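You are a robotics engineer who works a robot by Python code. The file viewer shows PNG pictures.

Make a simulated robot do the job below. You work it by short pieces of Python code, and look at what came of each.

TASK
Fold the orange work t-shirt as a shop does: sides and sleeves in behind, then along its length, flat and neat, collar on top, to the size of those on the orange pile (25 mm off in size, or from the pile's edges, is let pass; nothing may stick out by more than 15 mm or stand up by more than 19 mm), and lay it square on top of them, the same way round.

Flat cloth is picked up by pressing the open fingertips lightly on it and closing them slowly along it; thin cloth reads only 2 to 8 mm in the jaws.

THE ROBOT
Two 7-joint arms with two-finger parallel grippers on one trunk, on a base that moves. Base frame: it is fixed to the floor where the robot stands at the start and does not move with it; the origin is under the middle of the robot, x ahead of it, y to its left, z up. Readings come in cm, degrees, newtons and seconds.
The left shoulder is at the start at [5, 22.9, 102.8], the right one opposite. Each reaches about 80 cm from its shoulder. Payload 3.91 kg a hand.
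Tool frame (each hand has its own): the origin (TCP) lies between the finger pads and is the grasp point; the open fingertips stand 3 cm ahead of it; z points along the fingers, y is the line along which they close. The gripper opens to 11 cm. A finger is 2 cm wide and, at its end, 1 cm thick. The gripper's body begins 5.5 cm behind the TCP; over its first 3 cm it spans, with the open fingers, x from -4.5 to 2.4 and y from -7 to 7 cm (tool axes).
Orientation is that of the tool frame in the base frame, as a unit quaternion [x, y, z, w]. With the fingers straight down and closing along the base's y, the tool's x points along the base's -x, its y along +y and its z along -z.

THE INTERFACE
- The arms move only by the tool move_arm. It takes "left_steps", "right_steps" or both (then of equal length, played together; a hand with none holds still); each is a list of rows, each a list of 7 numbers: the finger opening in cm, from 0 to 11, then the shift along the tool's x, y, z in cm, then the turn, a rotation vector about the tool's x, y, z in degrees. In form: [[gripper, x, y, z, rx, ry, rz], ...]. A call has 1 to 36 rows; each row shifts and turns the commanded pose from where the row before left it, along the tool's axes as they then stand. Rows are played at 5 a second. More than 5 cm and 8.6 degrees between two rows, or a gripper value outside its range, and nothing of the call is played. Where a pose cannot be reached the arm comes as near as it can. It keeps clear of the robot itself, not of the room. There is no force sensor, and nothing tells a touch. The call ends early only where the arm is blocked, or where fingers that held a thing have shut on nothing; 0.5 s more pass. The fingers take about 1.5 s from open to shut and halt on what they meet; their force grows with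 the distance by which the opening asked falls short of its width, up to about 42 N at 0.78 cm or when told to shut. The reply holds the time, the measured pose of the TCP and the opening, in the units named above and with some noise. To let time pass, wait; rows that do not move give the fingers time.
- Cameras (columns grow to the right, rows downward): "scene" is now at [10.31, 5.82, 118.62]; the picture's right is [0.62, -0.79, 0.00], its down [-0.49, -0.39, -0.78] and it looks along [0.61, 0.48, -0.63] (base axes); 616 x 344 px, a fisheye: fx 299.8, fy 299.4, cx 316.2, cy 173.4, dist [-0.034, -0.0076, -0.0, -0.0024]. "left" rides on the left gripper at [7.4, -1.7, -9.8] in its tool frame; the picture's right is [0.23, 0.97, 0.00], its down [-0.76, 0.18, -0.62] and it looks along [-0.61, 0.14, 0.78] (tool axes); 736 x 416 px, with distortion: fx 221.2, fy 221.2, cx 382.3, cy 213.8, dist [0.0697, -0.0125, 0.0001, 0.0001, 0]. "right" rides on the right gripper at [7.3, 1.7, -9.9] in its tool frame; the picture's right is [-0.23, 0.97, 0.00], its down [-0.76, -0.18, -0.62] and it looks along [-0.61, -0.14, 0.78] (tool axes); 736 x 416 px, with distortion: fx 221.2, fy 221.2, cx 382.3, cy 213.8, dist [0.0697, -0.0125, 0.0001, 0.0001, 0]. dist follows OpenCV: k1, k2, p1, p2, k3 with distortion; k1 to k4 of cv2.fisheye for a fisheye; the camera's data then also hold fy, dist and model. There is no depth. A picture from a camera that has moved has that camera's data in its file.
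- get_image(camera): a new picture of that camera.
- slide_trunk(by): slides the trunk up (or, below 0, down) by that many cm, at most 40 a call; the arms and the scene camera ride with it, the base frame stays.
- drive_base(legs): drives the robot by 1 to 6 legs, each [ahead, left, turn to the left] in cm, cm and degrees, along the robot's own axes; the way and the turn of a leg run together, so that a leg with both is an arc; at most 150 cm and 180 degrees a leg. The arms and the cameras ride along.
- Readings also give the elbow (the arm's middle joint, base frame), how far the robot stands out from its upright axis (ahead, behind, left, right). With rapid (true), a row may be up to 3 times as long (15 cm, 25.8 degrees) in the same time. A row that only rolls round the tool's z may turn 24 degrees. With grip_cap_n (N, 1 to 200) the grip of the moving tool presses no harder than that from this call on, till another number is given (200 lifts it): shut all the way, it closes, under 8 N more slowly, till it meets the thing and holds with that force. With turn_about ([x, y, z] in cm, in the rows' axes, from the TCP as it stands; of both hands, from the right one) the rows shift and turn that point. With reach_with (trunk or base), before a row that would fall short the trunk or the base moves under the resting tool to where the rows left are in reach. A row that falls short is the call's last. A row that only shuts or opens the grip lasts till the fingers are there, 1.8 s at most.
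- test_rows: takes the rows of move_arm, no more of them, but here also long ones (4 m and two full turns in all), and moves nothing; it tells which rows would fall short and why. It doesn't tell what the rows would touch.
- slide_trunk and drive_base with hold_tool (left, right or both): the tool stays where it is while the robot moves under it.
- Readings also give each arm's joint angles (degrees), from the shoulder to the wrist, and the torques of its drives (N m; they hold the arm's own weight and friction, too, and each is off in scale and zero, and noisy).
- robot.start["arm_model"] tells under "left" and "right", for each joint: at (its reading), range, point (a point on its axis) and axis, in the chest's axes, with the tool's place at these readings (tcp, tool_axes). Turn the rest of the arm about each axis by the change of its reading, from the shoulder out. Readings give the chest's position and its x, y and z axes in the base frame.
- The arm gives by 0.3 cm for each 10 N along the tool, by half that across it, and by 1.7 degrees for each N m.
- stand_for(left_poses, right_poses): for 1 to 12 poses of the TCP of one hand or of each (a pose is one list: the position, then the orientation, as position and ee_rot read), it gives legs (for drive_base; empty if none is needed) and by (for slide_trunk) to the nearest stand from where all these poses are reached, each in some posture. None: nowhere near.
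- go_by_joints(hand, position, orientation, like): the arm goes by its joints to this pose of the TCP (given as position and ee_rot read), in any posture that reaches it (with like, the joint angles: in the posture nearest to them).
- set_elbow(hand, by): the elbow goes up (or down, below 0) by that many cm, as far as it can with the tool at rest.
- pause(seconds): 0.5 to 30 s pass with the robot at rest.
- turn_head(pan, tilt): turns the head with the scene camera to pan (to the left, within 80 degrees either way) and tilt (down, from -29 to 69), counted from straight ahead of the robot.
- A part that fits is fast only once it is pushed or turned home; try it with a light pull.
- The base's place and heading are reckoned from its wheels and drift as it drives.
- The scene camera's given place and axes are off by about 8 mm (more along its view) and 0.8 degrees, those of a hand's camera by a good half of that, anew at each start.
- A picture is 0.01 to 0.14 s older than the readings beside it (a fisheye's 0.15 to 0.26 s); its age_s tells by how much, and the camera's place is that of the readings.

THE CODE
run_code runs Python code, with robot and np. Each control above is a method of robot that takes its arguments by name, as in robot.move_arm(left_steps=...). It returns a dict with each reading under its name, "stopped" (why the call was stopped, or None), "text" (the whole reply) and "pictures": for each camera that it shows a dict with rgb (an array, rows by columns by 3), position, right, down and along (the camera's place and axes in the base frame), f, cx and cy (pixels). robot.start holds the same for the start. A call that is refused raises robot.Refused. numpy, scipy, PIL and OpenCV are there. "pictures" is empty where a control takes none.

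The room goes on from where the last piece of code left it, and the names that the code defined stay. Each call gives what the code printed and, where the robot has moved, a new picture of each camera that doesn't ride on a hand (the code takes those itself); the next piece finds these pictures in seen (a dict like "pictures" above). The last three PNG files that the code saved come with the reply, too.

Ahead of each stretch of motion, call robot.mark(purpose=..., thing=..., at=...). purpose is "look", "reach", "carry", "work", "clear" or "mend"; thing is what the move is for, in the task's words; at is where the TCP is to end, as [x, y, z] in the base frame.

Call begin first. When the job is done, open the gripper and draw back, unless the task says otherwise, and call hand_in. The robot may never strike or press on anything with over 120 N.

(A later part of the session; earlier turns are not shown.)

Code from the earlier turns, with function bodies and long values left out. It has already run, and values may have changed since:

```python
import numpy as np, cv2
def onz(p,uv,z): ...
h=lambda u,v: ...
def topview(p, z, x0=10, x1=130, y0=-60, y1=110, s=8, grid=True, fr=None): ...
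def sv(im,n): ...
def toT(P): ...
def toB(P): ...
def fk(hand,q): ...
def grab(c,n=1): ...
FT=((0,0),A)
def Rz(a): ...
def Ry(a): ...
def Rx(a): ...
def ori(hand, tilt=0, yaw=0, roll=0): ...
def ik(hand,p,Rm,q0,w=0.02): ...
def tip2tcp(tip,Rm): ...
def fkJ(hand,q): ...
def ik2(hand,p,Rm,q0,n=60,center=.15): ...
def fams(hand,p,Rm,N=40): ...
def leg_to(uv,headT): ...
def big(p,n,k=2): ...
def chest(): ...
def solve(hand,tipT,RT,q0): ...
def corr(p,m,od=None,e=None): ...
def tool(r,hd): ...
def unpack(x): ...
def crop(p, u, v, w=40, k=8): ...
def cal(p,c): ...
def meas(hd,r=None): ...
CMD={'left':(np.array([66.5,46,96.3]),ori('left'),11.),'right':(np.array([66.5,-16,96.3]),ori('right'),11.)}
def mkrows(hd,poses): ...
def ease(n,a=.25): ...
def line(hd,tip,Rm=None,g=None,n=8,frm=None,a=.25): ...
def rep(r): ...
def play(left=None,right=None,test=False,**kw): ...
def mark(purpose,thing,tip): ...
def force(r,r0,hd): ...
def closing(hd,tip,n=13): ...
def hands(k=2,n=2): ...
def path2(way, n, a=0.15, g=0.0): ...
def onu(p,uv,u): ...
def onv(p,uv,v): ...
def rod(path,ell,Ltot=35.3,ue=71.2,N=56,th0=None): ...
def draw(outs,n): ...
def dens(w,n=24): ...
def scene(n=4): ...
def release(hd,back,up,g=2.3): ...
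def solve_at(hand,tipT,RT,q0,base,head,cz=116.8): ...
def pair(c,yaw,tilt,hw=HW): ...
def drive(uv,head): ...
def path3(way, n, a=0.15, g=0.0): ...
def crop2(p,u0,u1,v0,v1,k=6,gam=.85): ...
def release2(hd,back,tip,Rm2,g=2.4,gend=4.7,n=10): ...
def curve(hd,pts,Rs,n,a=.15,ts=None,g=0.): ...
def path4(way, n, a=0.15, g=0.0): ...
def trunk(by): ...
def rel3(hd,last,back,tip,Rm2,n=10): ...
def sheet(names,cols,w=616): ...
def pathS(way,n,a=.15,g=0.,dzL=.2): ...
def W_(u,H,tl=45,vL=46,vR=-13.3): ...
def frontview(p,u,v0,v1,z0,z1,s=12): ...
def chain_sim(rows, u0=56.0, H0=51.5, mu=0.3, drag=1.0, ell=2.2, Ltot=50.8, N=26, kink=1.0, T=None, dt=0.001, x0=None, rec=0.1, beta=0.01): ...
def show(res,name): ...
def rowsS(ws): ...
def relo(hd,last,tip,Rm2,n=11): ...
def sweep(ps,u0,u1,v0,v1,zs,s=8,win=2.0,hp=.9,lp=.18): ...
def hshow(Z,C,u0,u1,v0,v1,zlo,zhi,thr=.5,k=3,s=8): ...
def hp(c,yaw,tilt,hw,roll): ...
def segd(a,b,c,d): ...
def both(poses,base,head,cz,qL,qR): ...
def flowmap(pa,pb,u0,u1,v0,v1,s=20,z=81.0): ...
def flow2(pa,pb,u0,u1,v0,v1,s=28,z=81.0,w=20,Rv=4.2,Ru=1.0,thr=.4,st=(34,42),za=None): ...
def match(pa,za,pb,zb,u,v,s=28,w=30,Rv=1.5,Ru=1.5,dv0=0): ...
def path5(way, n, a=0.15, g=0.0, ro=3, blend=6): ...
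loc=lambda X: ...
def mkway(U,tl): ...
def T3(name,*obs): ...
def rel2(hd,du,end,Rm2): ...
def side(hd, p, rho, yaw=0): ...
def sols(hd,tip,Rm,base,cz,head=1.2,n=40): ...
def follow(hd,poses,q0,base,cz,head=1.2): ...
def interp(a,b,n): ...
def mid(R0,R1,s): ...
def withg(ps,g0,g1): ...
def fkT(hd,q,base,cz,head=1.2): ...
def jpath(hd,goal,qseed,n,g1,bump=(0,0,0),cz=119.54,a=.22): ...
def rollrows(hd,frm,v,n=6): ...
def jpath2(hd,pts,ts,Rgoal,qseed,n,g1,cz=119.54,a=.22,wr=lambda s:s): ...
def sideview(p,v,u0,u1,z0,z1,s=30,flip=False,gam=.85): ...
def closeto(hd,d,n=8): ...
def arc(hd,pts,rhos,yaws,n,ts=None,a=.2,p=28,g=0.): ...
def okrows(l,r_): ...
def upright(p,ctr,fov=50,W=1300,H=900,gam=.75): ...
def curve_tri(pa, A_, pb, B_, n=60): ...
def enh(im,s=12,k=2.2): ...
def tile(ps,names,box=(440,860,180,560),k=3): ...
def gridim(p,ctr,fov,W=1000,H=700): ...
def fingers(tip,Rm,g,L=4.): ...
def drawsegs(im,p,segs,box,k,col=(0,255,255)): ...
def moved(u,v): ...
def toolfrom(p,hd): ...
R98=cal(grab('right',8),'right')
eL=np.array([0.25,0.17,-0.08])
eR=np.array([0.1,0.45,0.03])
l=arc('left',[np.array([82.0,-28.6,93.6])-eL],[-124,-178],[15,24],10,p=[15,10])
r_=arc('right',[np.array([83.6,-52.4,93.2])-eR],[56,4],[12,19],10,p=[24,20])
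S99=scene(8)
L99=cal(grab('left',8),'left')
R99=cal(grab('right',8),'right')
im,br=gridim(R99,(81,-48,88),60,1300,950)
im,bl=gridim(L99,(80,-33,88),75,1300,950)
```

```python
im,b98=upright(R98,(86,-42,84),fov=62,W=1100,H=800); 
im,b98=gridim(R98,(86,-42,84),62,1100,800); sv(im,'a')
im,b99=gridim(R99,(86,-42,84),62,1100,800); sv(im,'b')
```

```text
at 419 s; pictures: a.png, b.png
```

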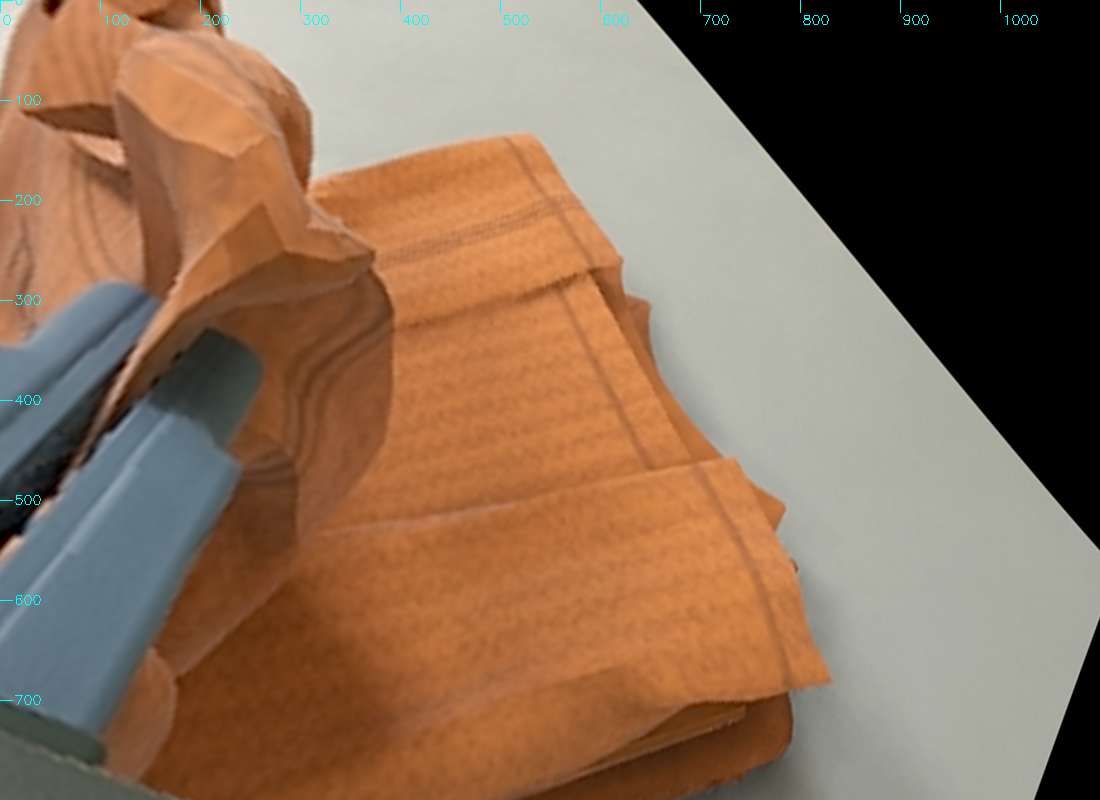

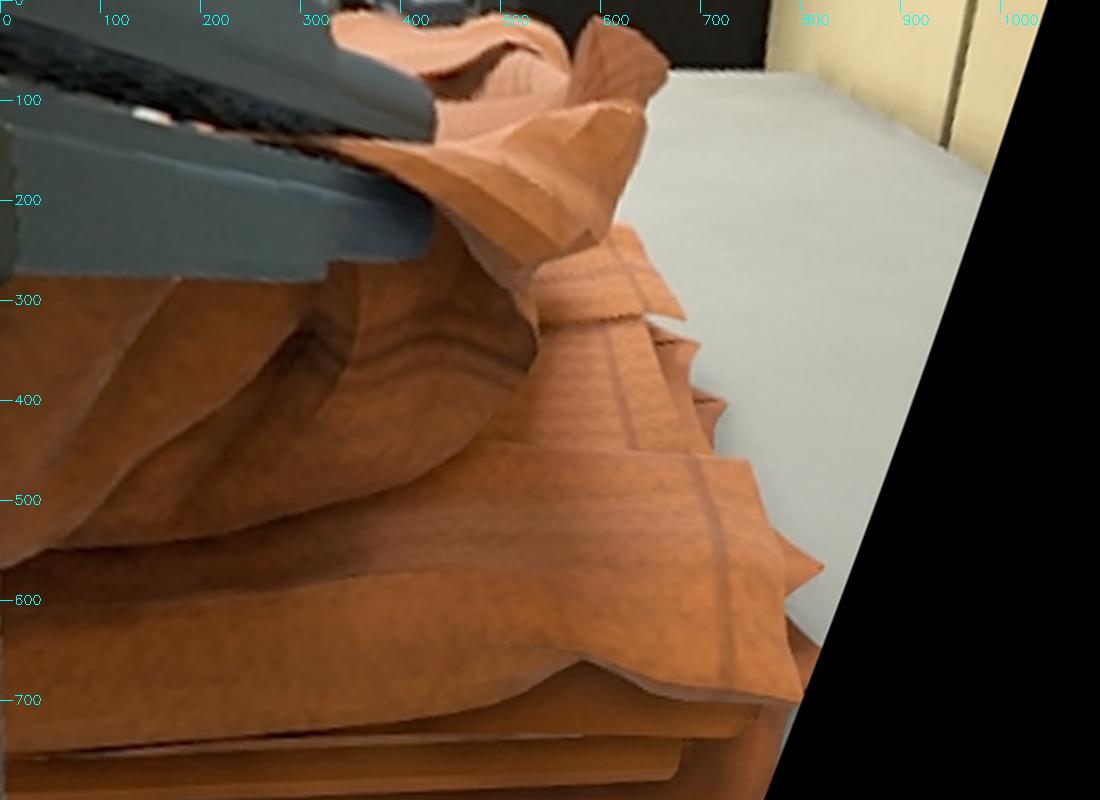

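```python
for n,a,b in [('R flap inner corner',(737,460),(750,461)),('R corner',(831,683),(802,702)),('dent',(690,703),(585,660)),('L flap inner',(623,260),(686,320)),('L corner',(533,135),(632,224)),('pile tip R',(786,503),(823,567)),('pile tip L',(651,302),(699,342)),('stitch R',(695,464),(690,457)),('centre stitch',(650,468),(634,448)),('centre hem L',(592,273),(646,318))]:
    T3(n,(R98,b98(*a)),(R99,b99(*b)))
```

```text
R flap inner corner [ 91.  -46.9  84.9] [0.01, 0.01]
R corner [ 90.6 -54.6  84.8] [0.0, 0.0]
dent [ 86.7 -54.2  85.2] [0.17, 0.17]
L flap inner [ 90.9 -35.2  83.9] [0.1, 0.1]
L corner [ 89.3 -26.7  84.8] [0.0, 0.0]
pile tip R [ 93.2 -47.2  82. ] [0.08, 0.08]
pile tip L [ 90.9 -38.6  84.5] [0.1, 0.1]
stitch R [ 89.6 -46.7  84.9] [0.04, 0.04]
centre stitch [ 88.2 -46.5  85. ] [0.02, 0.02]
centre hem L [ 89.3 -36.1  84.2] [0.05, 0.05]
at 419 s; pictures: none, as the robot has not moved
```

```python
eL=np.array([0.32,0.08,0.]); eR=np.array([0.14,0.53,0.1])
PR=[(84.3,-47.8,92.0),(85.2,-47.2,89.4),(85.9,-49.8,87.9),(86.0,-52.3,87.3)]
r_=arc('right',[np.array(p)-eR for p in PR],[4,6,6,5,4],[19,19,19,19,19],16,p=[20,20,20,20,20])
l=arc('left',[np.array([82.6,-29.1,93.2])-eL],[-178,-165],[24,24],16,p=[10,12])
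mark('carry','orange work t-shirt',PR[-1])
if okrows(l,r_): play(l,r_)
S100=scene(8); L100=cal(grab('left',4),'left'); R100=cal(grab('right',4),'right')
sv(crop2(S100,400,900,90,500,5),'s')
im,bl=gridim(L100,(82,-36,88),90,1200,900); sv(im,'l')
im,br=gridim(R100,(84,-44,87),80,1200,900); sv(im,'r')
```

```text
left 16 max step 0.06 1.03
right 16 max step 1.43 0.65
every row is in reach
t 423.0 stopped None chest z 112.13
  left tip [ 82.52 -29.14  93.22] err [0.24 0.04 0.02] rot [-0.4 -0.4 -0.2] g 0.36 q [73, 39, -88, 65, -10, 40, 157] tq [16.49, 1.85, 6.37, -0.34, 0.74, 0.18, -0.02]
  right tip [ 86.03 -52.29  87.41] err [0.17 0.54 0.21] rot [ 0.2 -1.   0.1] g 0.34 q [60, 26, -52, 40, -54, 62, -1] tq [15.47, 3.72, 3.73, 1.96, 0.6, -0.33, 0.07]
at 423 s; pictures: scene, s.png, l.png, r.png
```

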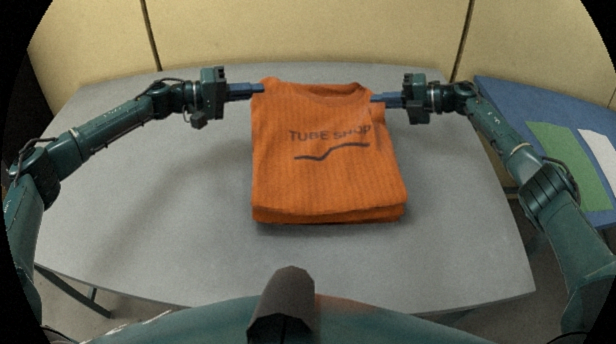

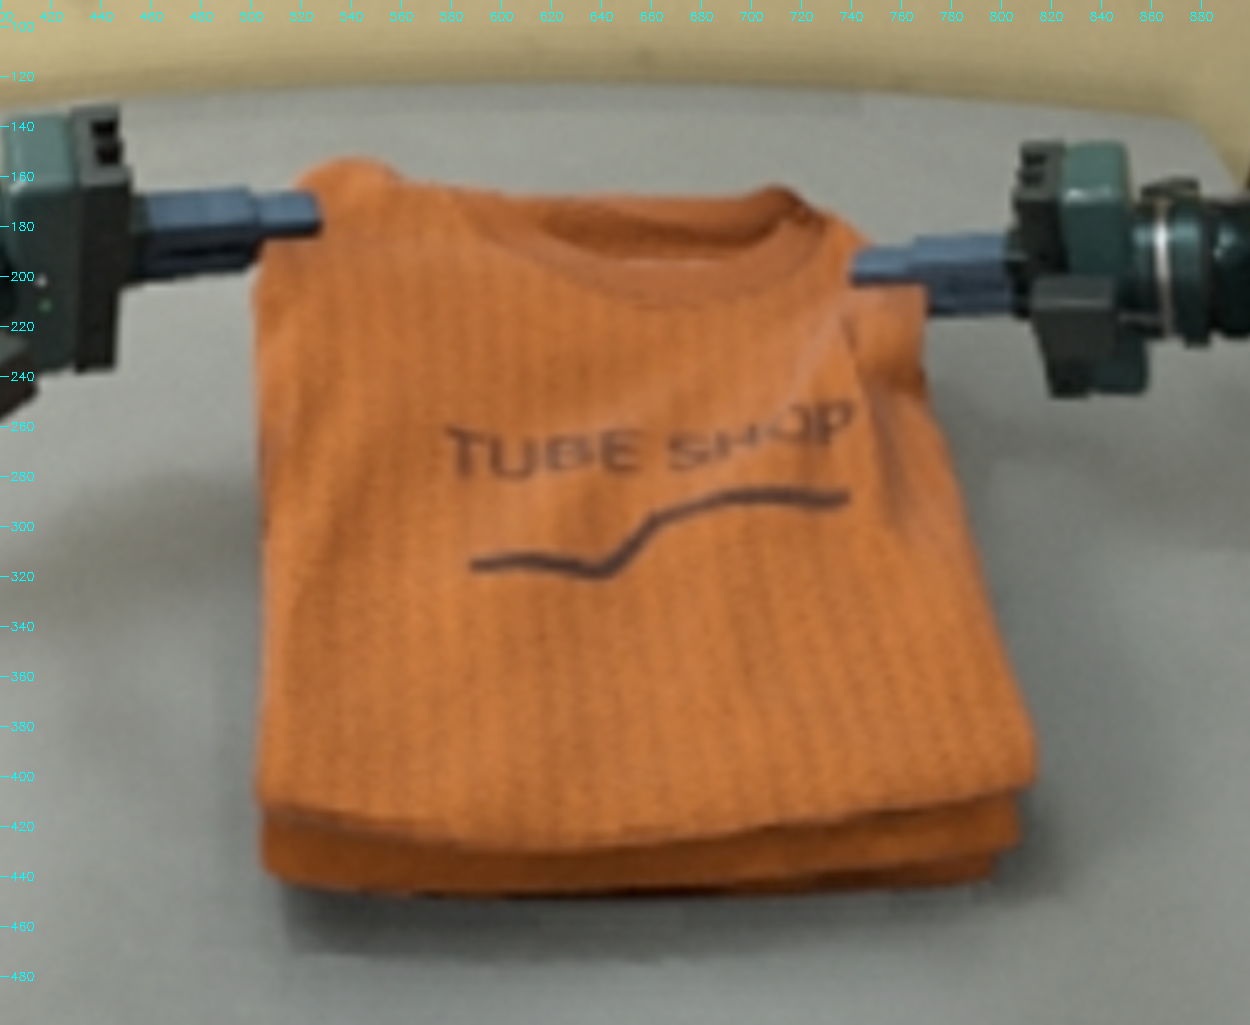

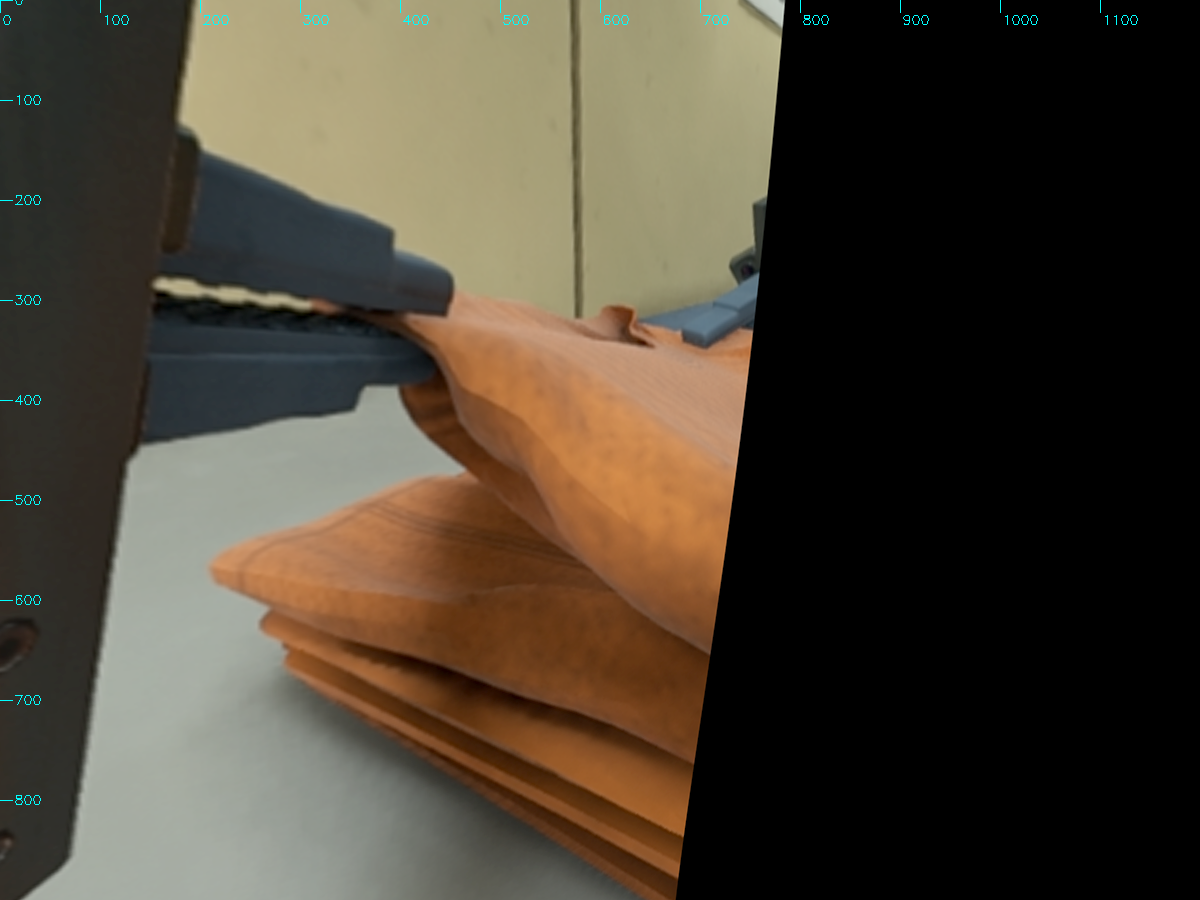

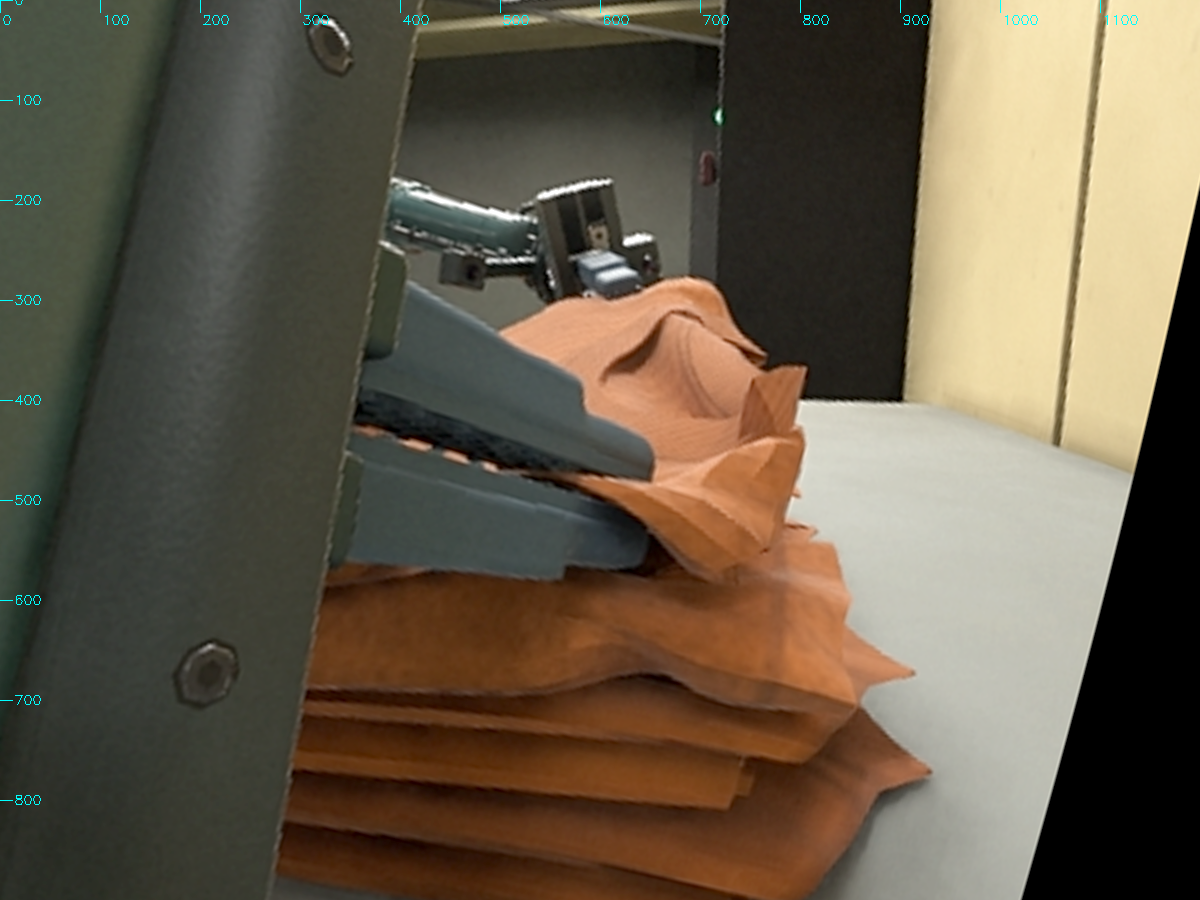

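```python
eL=np.array([0.25,0.05,0.03])
PL=[(83.1,-31.0,91.2),(83.7,-31.2,89.0),(84.0,-29.5,87.7)]
l=arc('left',[np.array(p)-eL for p in PL],[-165,-166,-168,-174],[24,24,24,24],11,p=[12,13,14,16])
mark('carry','orange work t-shirt',PL[-1])
if okrows(l,None): play(l,None)
S101=scene(12); L101=cal(grab('left',4),'left'); R101=cal(grab('right',4),'right')
sv(crop2(S101,440,860,130,480,6),'s')
im,bl=gridim(L101,(82,-36,87),90,1200,900); sv(im,'l')
im,br=gridim(R101,(84,-44,87),70,1200,900); sv(im,'r')
```

```text
left 11 max step 0.99 2.26
every row is in reach
t 425.9 stopped None chest z 112.13
  left tip [ 84.01 -29.5   87.76] err [0.26 0.05 0.09] rot [-0.1 -0.3 -0.6] g 0.36 q [72, 32, -92, 53, -9, 44, 163] tq [16.67, 0.4, 5.41, -0.51, 0.73, 0.28, 0.03]
  right tip [ 86.03 -52.32  87.4 ] err [0.17 0.51 0.2 ] rot [ 0.  -1.   0.2] g 0.34 q [60, 26, -52, 40, -54, 62, -1] tq [15.09, 2.32, 3.79, 2.63, 0.7, -0.24, 0.07]
at 426 s; pictures: scene, s.png, l.png, r.png
```

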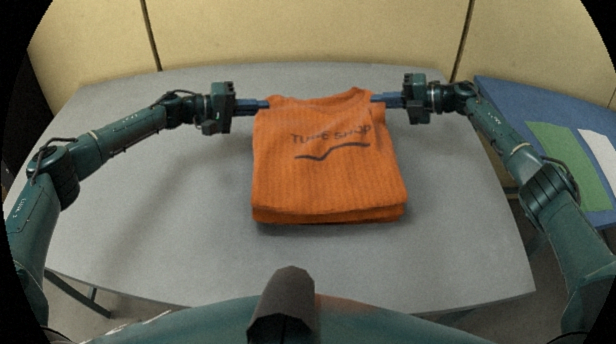

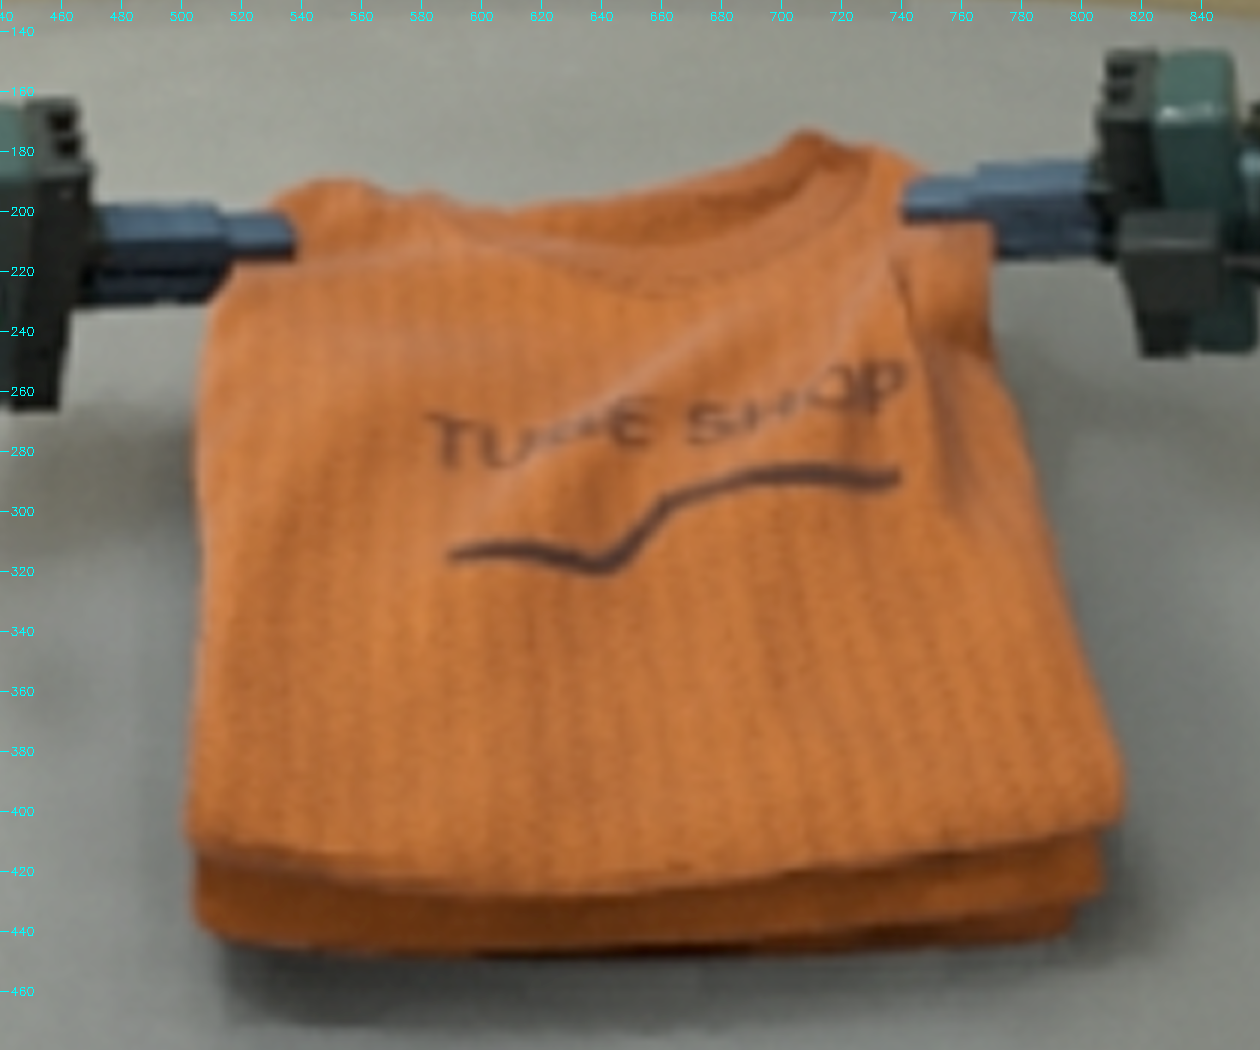

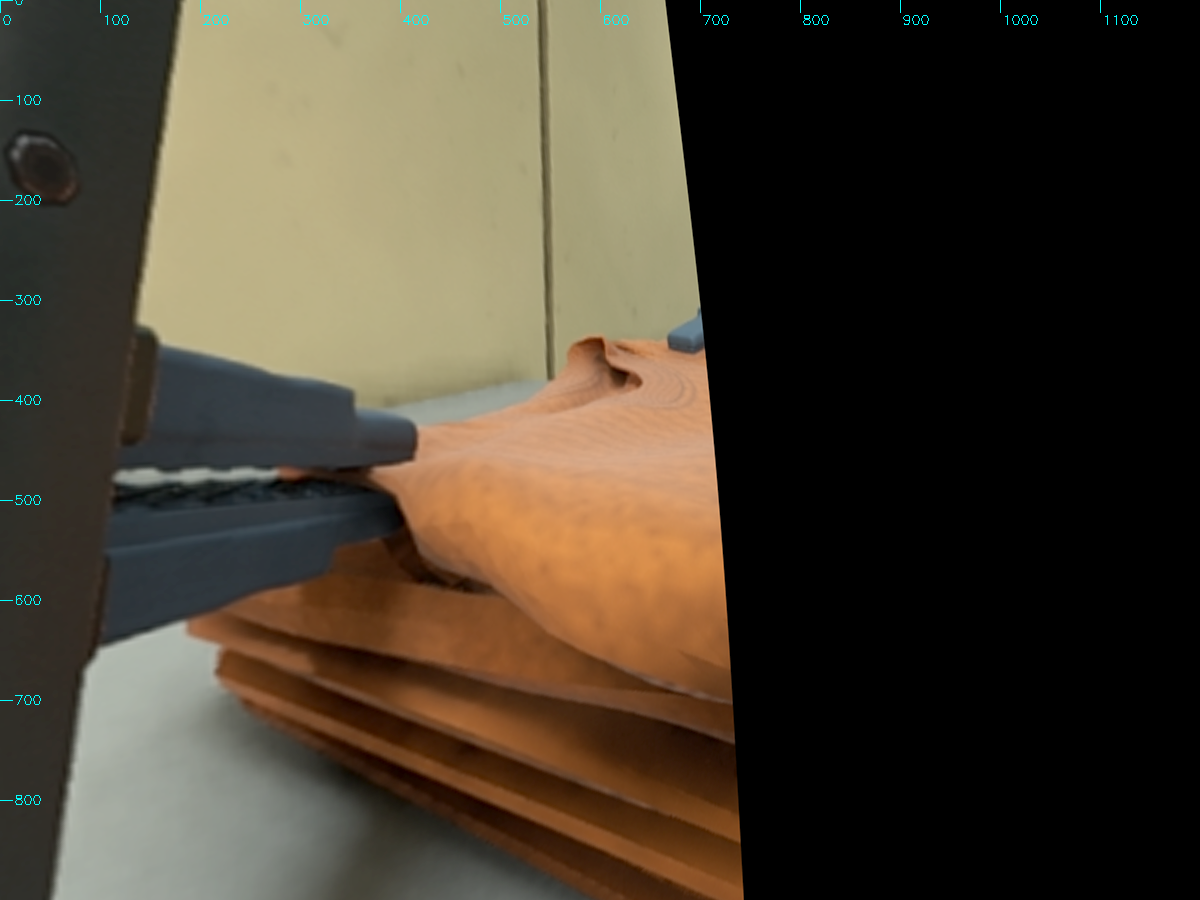

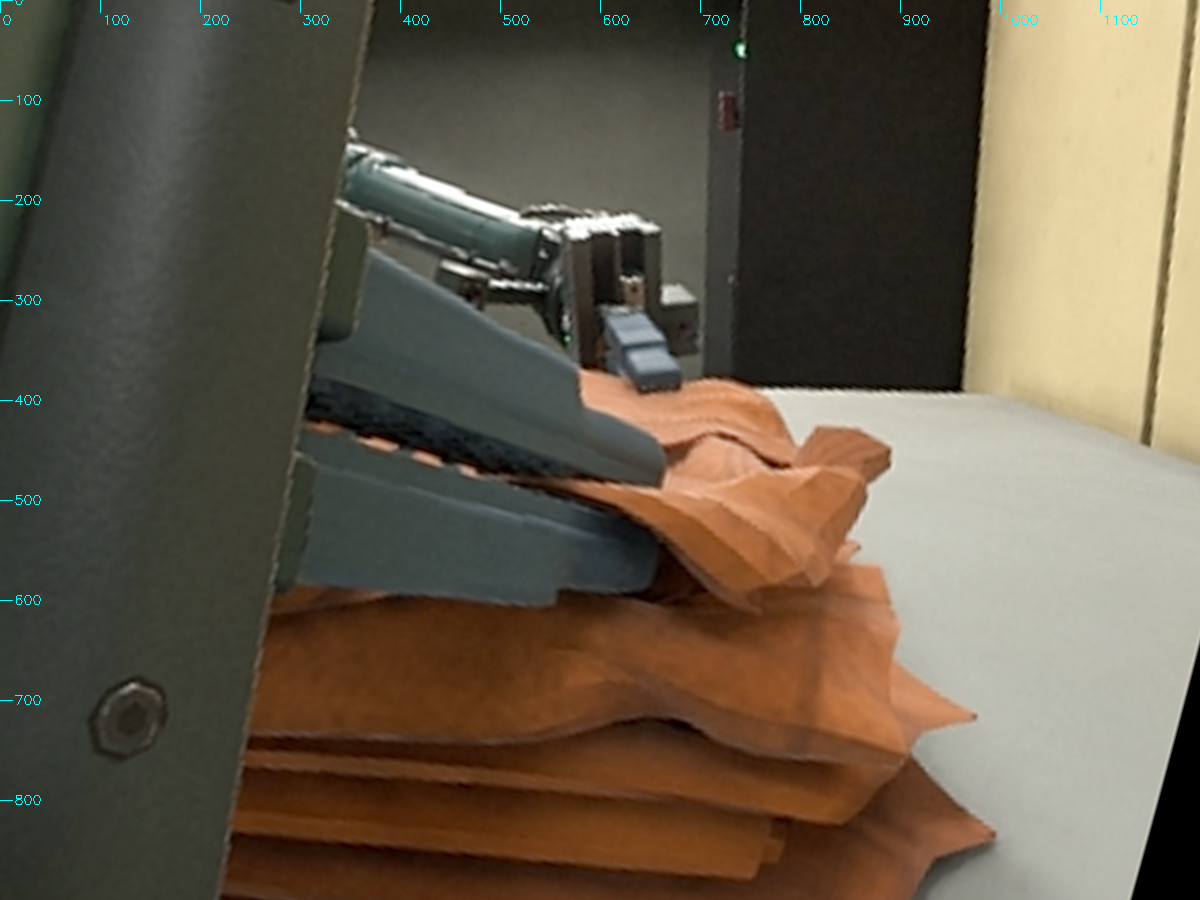

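```python
PILE=[moved(*p) for p in [(57.0,-27.4),(56.5,-40),(57.0,-54.1),(87,-54.2),(90,-53.3),(90.2,-48.5),(91.7,-46.7),(90.3,-40),(91.2,-32.3),(89.5,-30.5),(89.3,-26.4),(75,-26.8),(65,-27.3)]]
def tv(p,z,s=22,u0=52,u1=97,v0=-61,v1=-22):
    im=topview(p,z,u0,u1,v0,v1,s=s,fr=FT); im=np.ascontiguousarray(im)
    cv2.polylines(im,[np.array([[(v1-q[1])*s,(u1-q[0])*s] for q in PILE],np.int32)],True,(0,0,255),1,cv2.LINE_AA); return im
sv(tv(S101,86.3),'a')
L101=cal(grab('left',8),'left')
sv(np.vstack([sideview(L101,-28.5,70,95,82,92,50,True),sideview(L101,-45,70,95,82,92,50,True)]),'b')
```

```text
at 426 s; pictures: a.png, b.png
```

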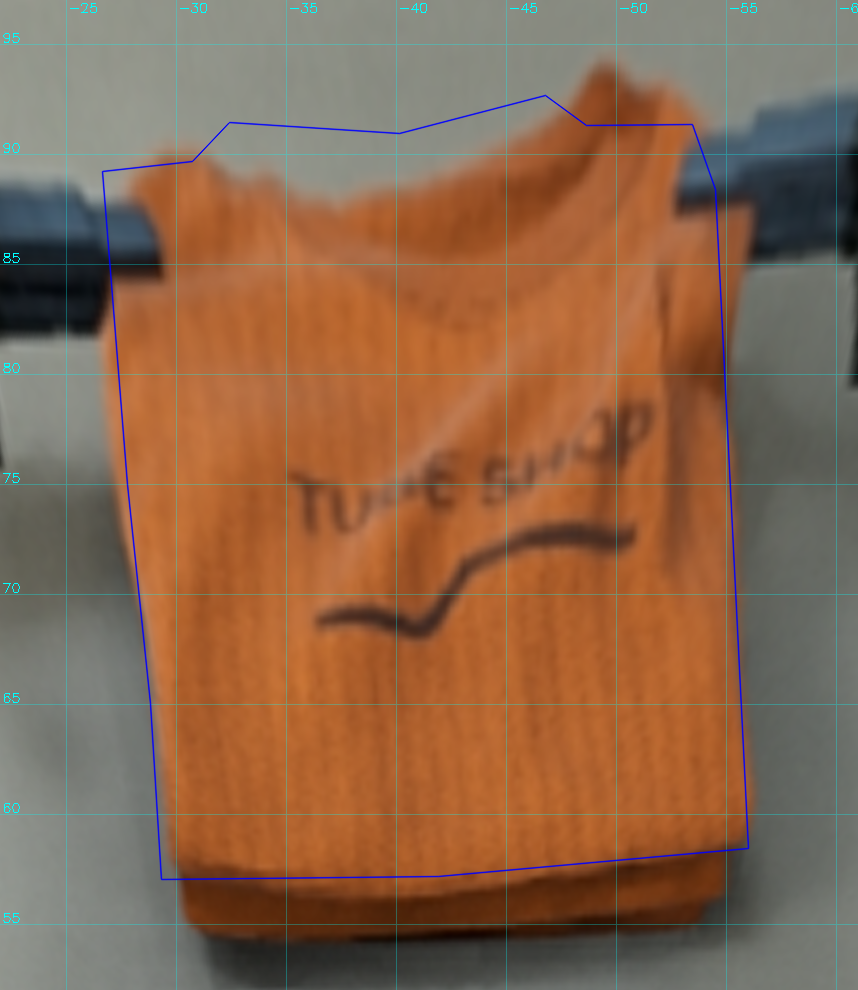

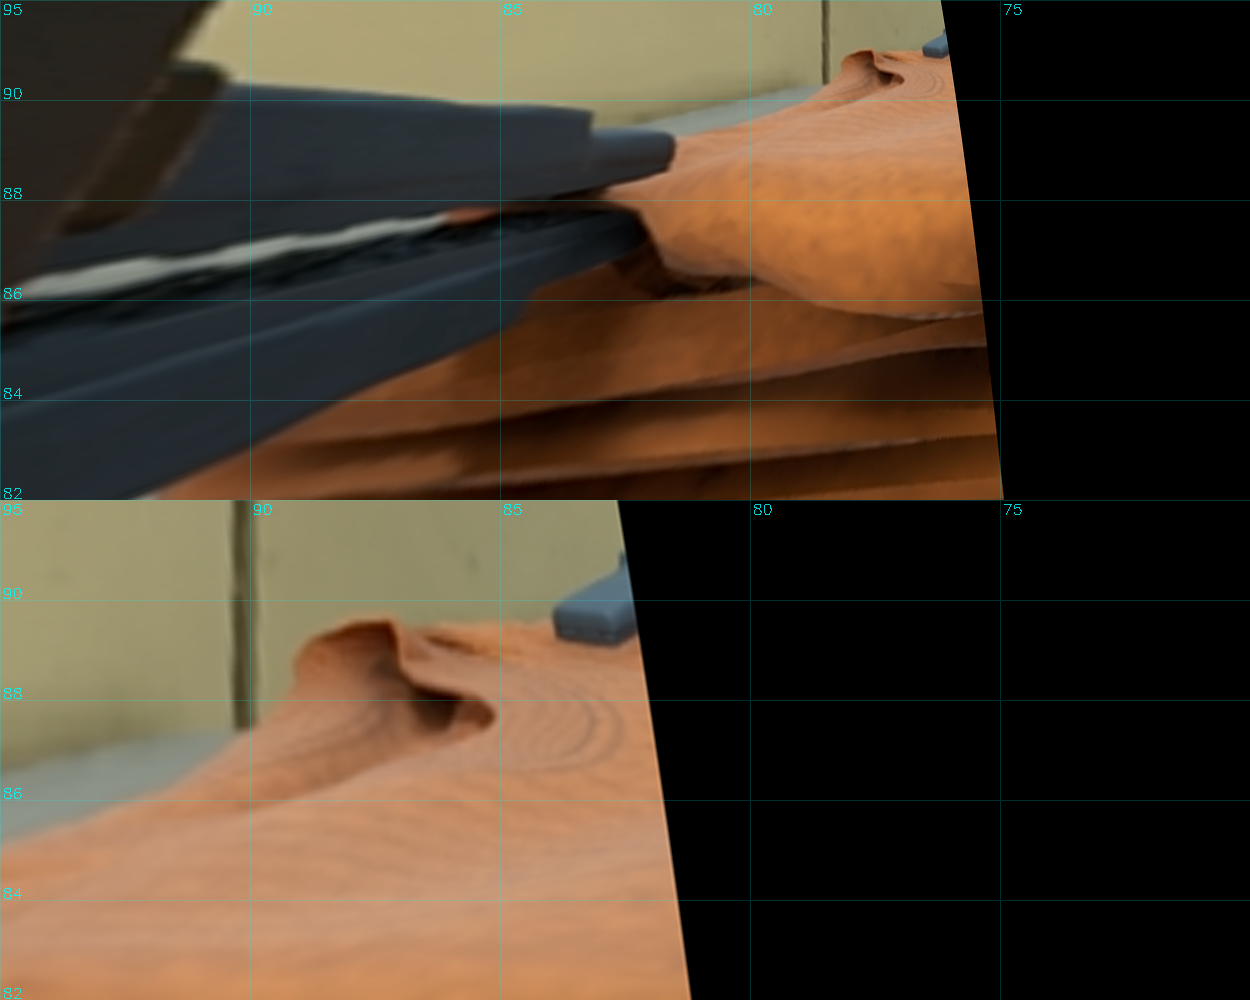

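```python
tl=CMD['left'][0]; tr=CMD['right'][0]
l=line('left',tl+[0.9,0.9,-0.3],side('left',16,-178,24),n=5); r_=line('right',tr+[-0.5,0.8,-0.2],side('right',20,-3,19),n=5)
mark('work','orange work t-shirt',tl+[0.9,0.9,-0.3])
if okrows(l,r_): play(l,r_)
S102=scene(12); L102=cal(grab('left',4),'left'); R102=cal(grab('right',4),'right')
sv(np.hstack([tv(S101,86.3,18),tv(S102,86.3,18)]),'a')
im,bl=gridim(L102,(84,-38,87),70,1200,700); sv(im,'l')
im,br=gridim(R102,(84,-44,87),70,1200,700); sv(im,'r')
```

```text
left 5 max step 0.34 1.05
right 5 max step 0.25 1.84
every row is in reach
t 427.4 stopped None chest z 112.13
  left tip [ 84.97 -28.62  87.43] err [0.32 0.03 0.06] rot [-0.3 -0.2 -0.4] g 0.36 q [72, 30, -92, 48, -8, 47, 166] tq [17.93, 1.4, 5.1, 0.24, 0.74, -0.01, 0.09]
  right tip [ 85.54 -51.52  87.19] err [0.18 0.51 0.19] rot [ 0.2 -1.   0.3] g 0.34 q [59, 27, -53, 43, -54, 60, 7] tq [15.41, 1.7, 3.66, 2.5, 0.7, -0.12, 0.08]
at 428 s; pictures: scene, a.png, l.png, r.png
```

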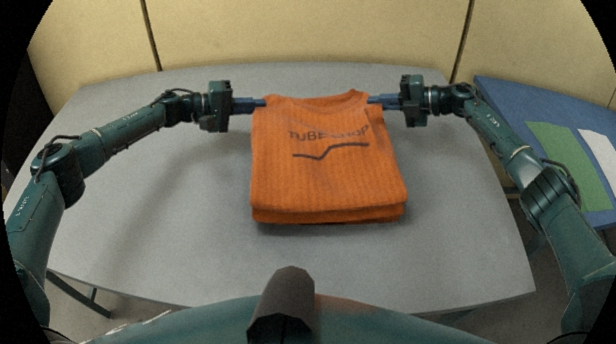

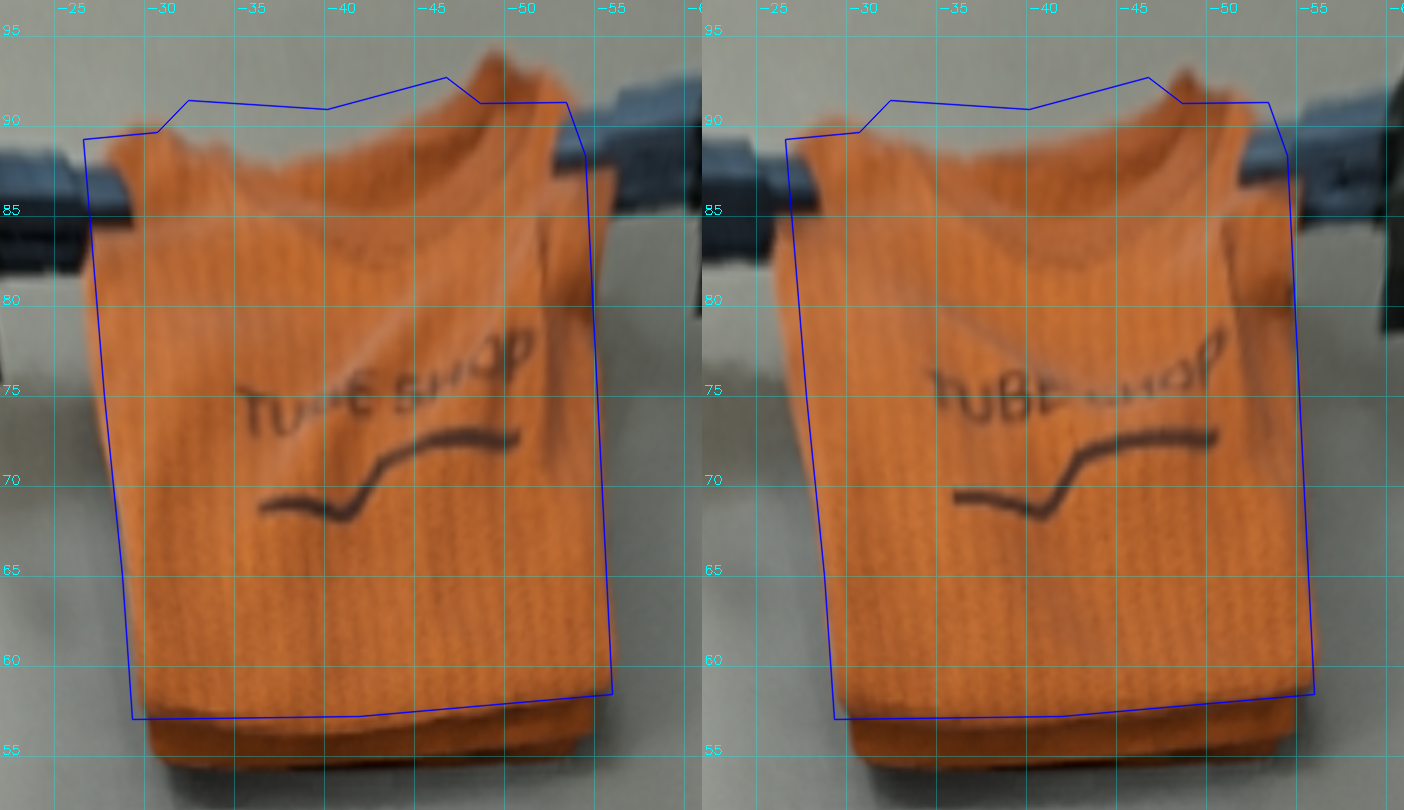

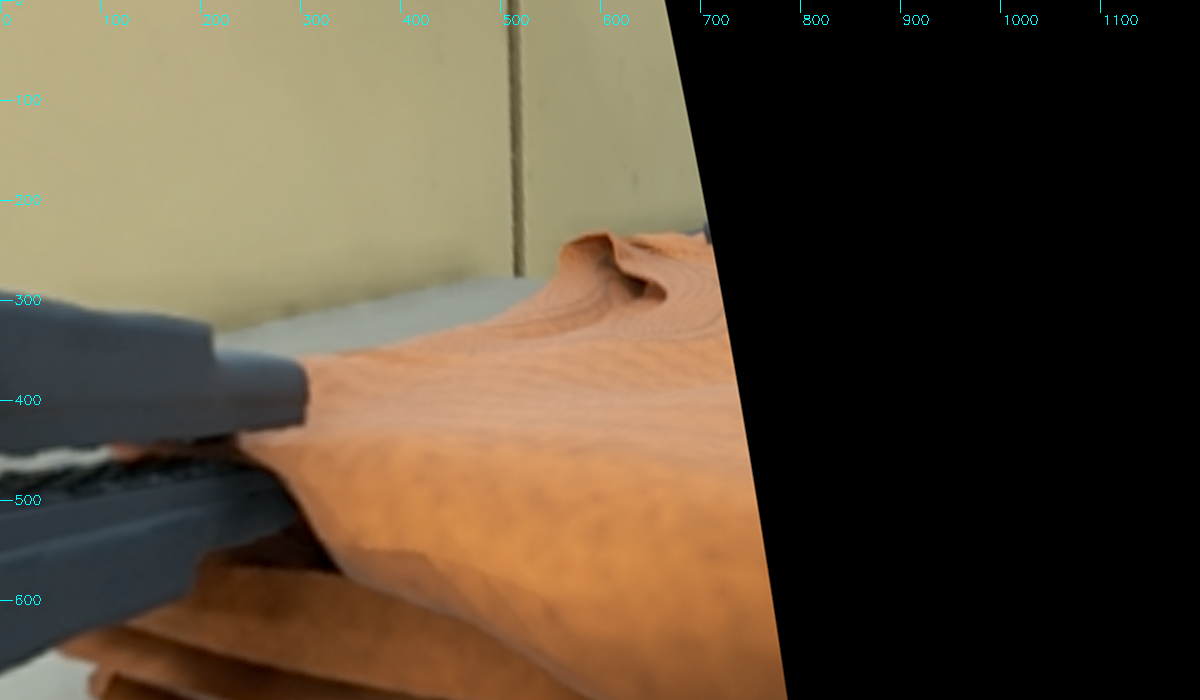

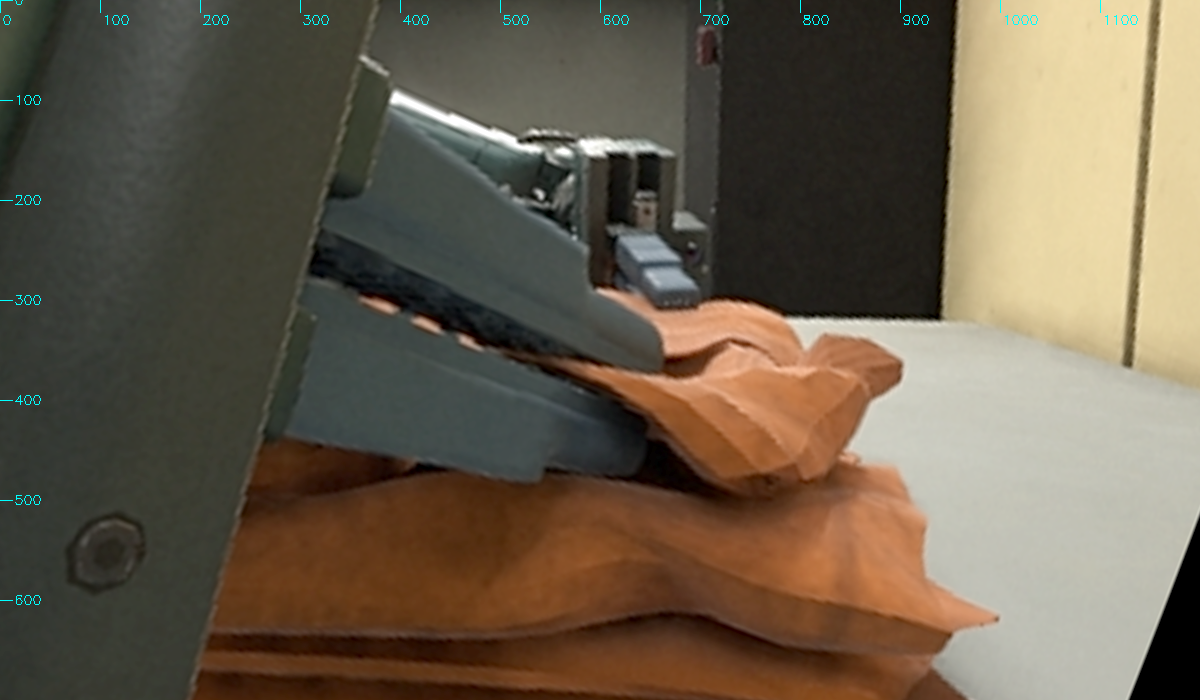

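```python
tl,Rl_,_=CMD['left']; tr,Rr_,_=CMD['right']
def rel(hd,t,Rm,s,up):
    o=np.array([-0.25,s,0.])
    ps=[(t+[0,0,up*.6]+o*0.05,Rm,1.4),(t+[0,0,up]+o*0.3,Rm,2.4)]
    ps+=[(t+[0,0,up]+o*d,Rm,2.4) for d in (0.9,2.0,3.6,5.4,7.0,8.2,8.8,9.0)]
    return ps
l=rel('left',tl,Rl_,1,0.9); r_=rel('right',tr,Rr_,-1,1.35)
mark('clear','orange work t-shirt',l[-1][0])
if okrows(l,r_): play(l,r_)
S103=scene(12); L103=cal(grab('left',6),'left'); R103=cal(grab('right',6),'right')
sv(np.hstack([crop2(S103,460,840,140,470,4.4)[:720],tv(S103,86.3,16)]),'a')
im,bl=gridim(L103,(83,-36,86),70,1300,700); sv(im,'l')
im,br=gridim(R103,(80,-46,86),80,1300,700); sv(im,'r')
```

```text
left 10 max step 1.86 0.0
right 10 max step 1.86 0.0
every row is in reach
t 430.0 stopped None chest z 112.13
  left tip [ 82.77 -19.51  88.25] err [ 0.37  0.14 -0.02] rot [-0.2 -0.3 -0.3] g 2.36 q [72, 40, -92, 49, -8, 56, 165] tq [16.12, 0.93, 5.06, -0.47, 0.82, 0.34, -0.02]
  right tip [ 83.37 -60.47  88.49] err [0.26 0.56 0.14] rot [ 0.2 -1.   0.3] g 2.45 q [58, 37, -50, 46, -50, 68, 5] tq [13.68, 4.17, 4.05, 2.94, 0.68, -0.23, 0.1]
at 430 s; pictures: scene, a.png, l.png, r.png
```

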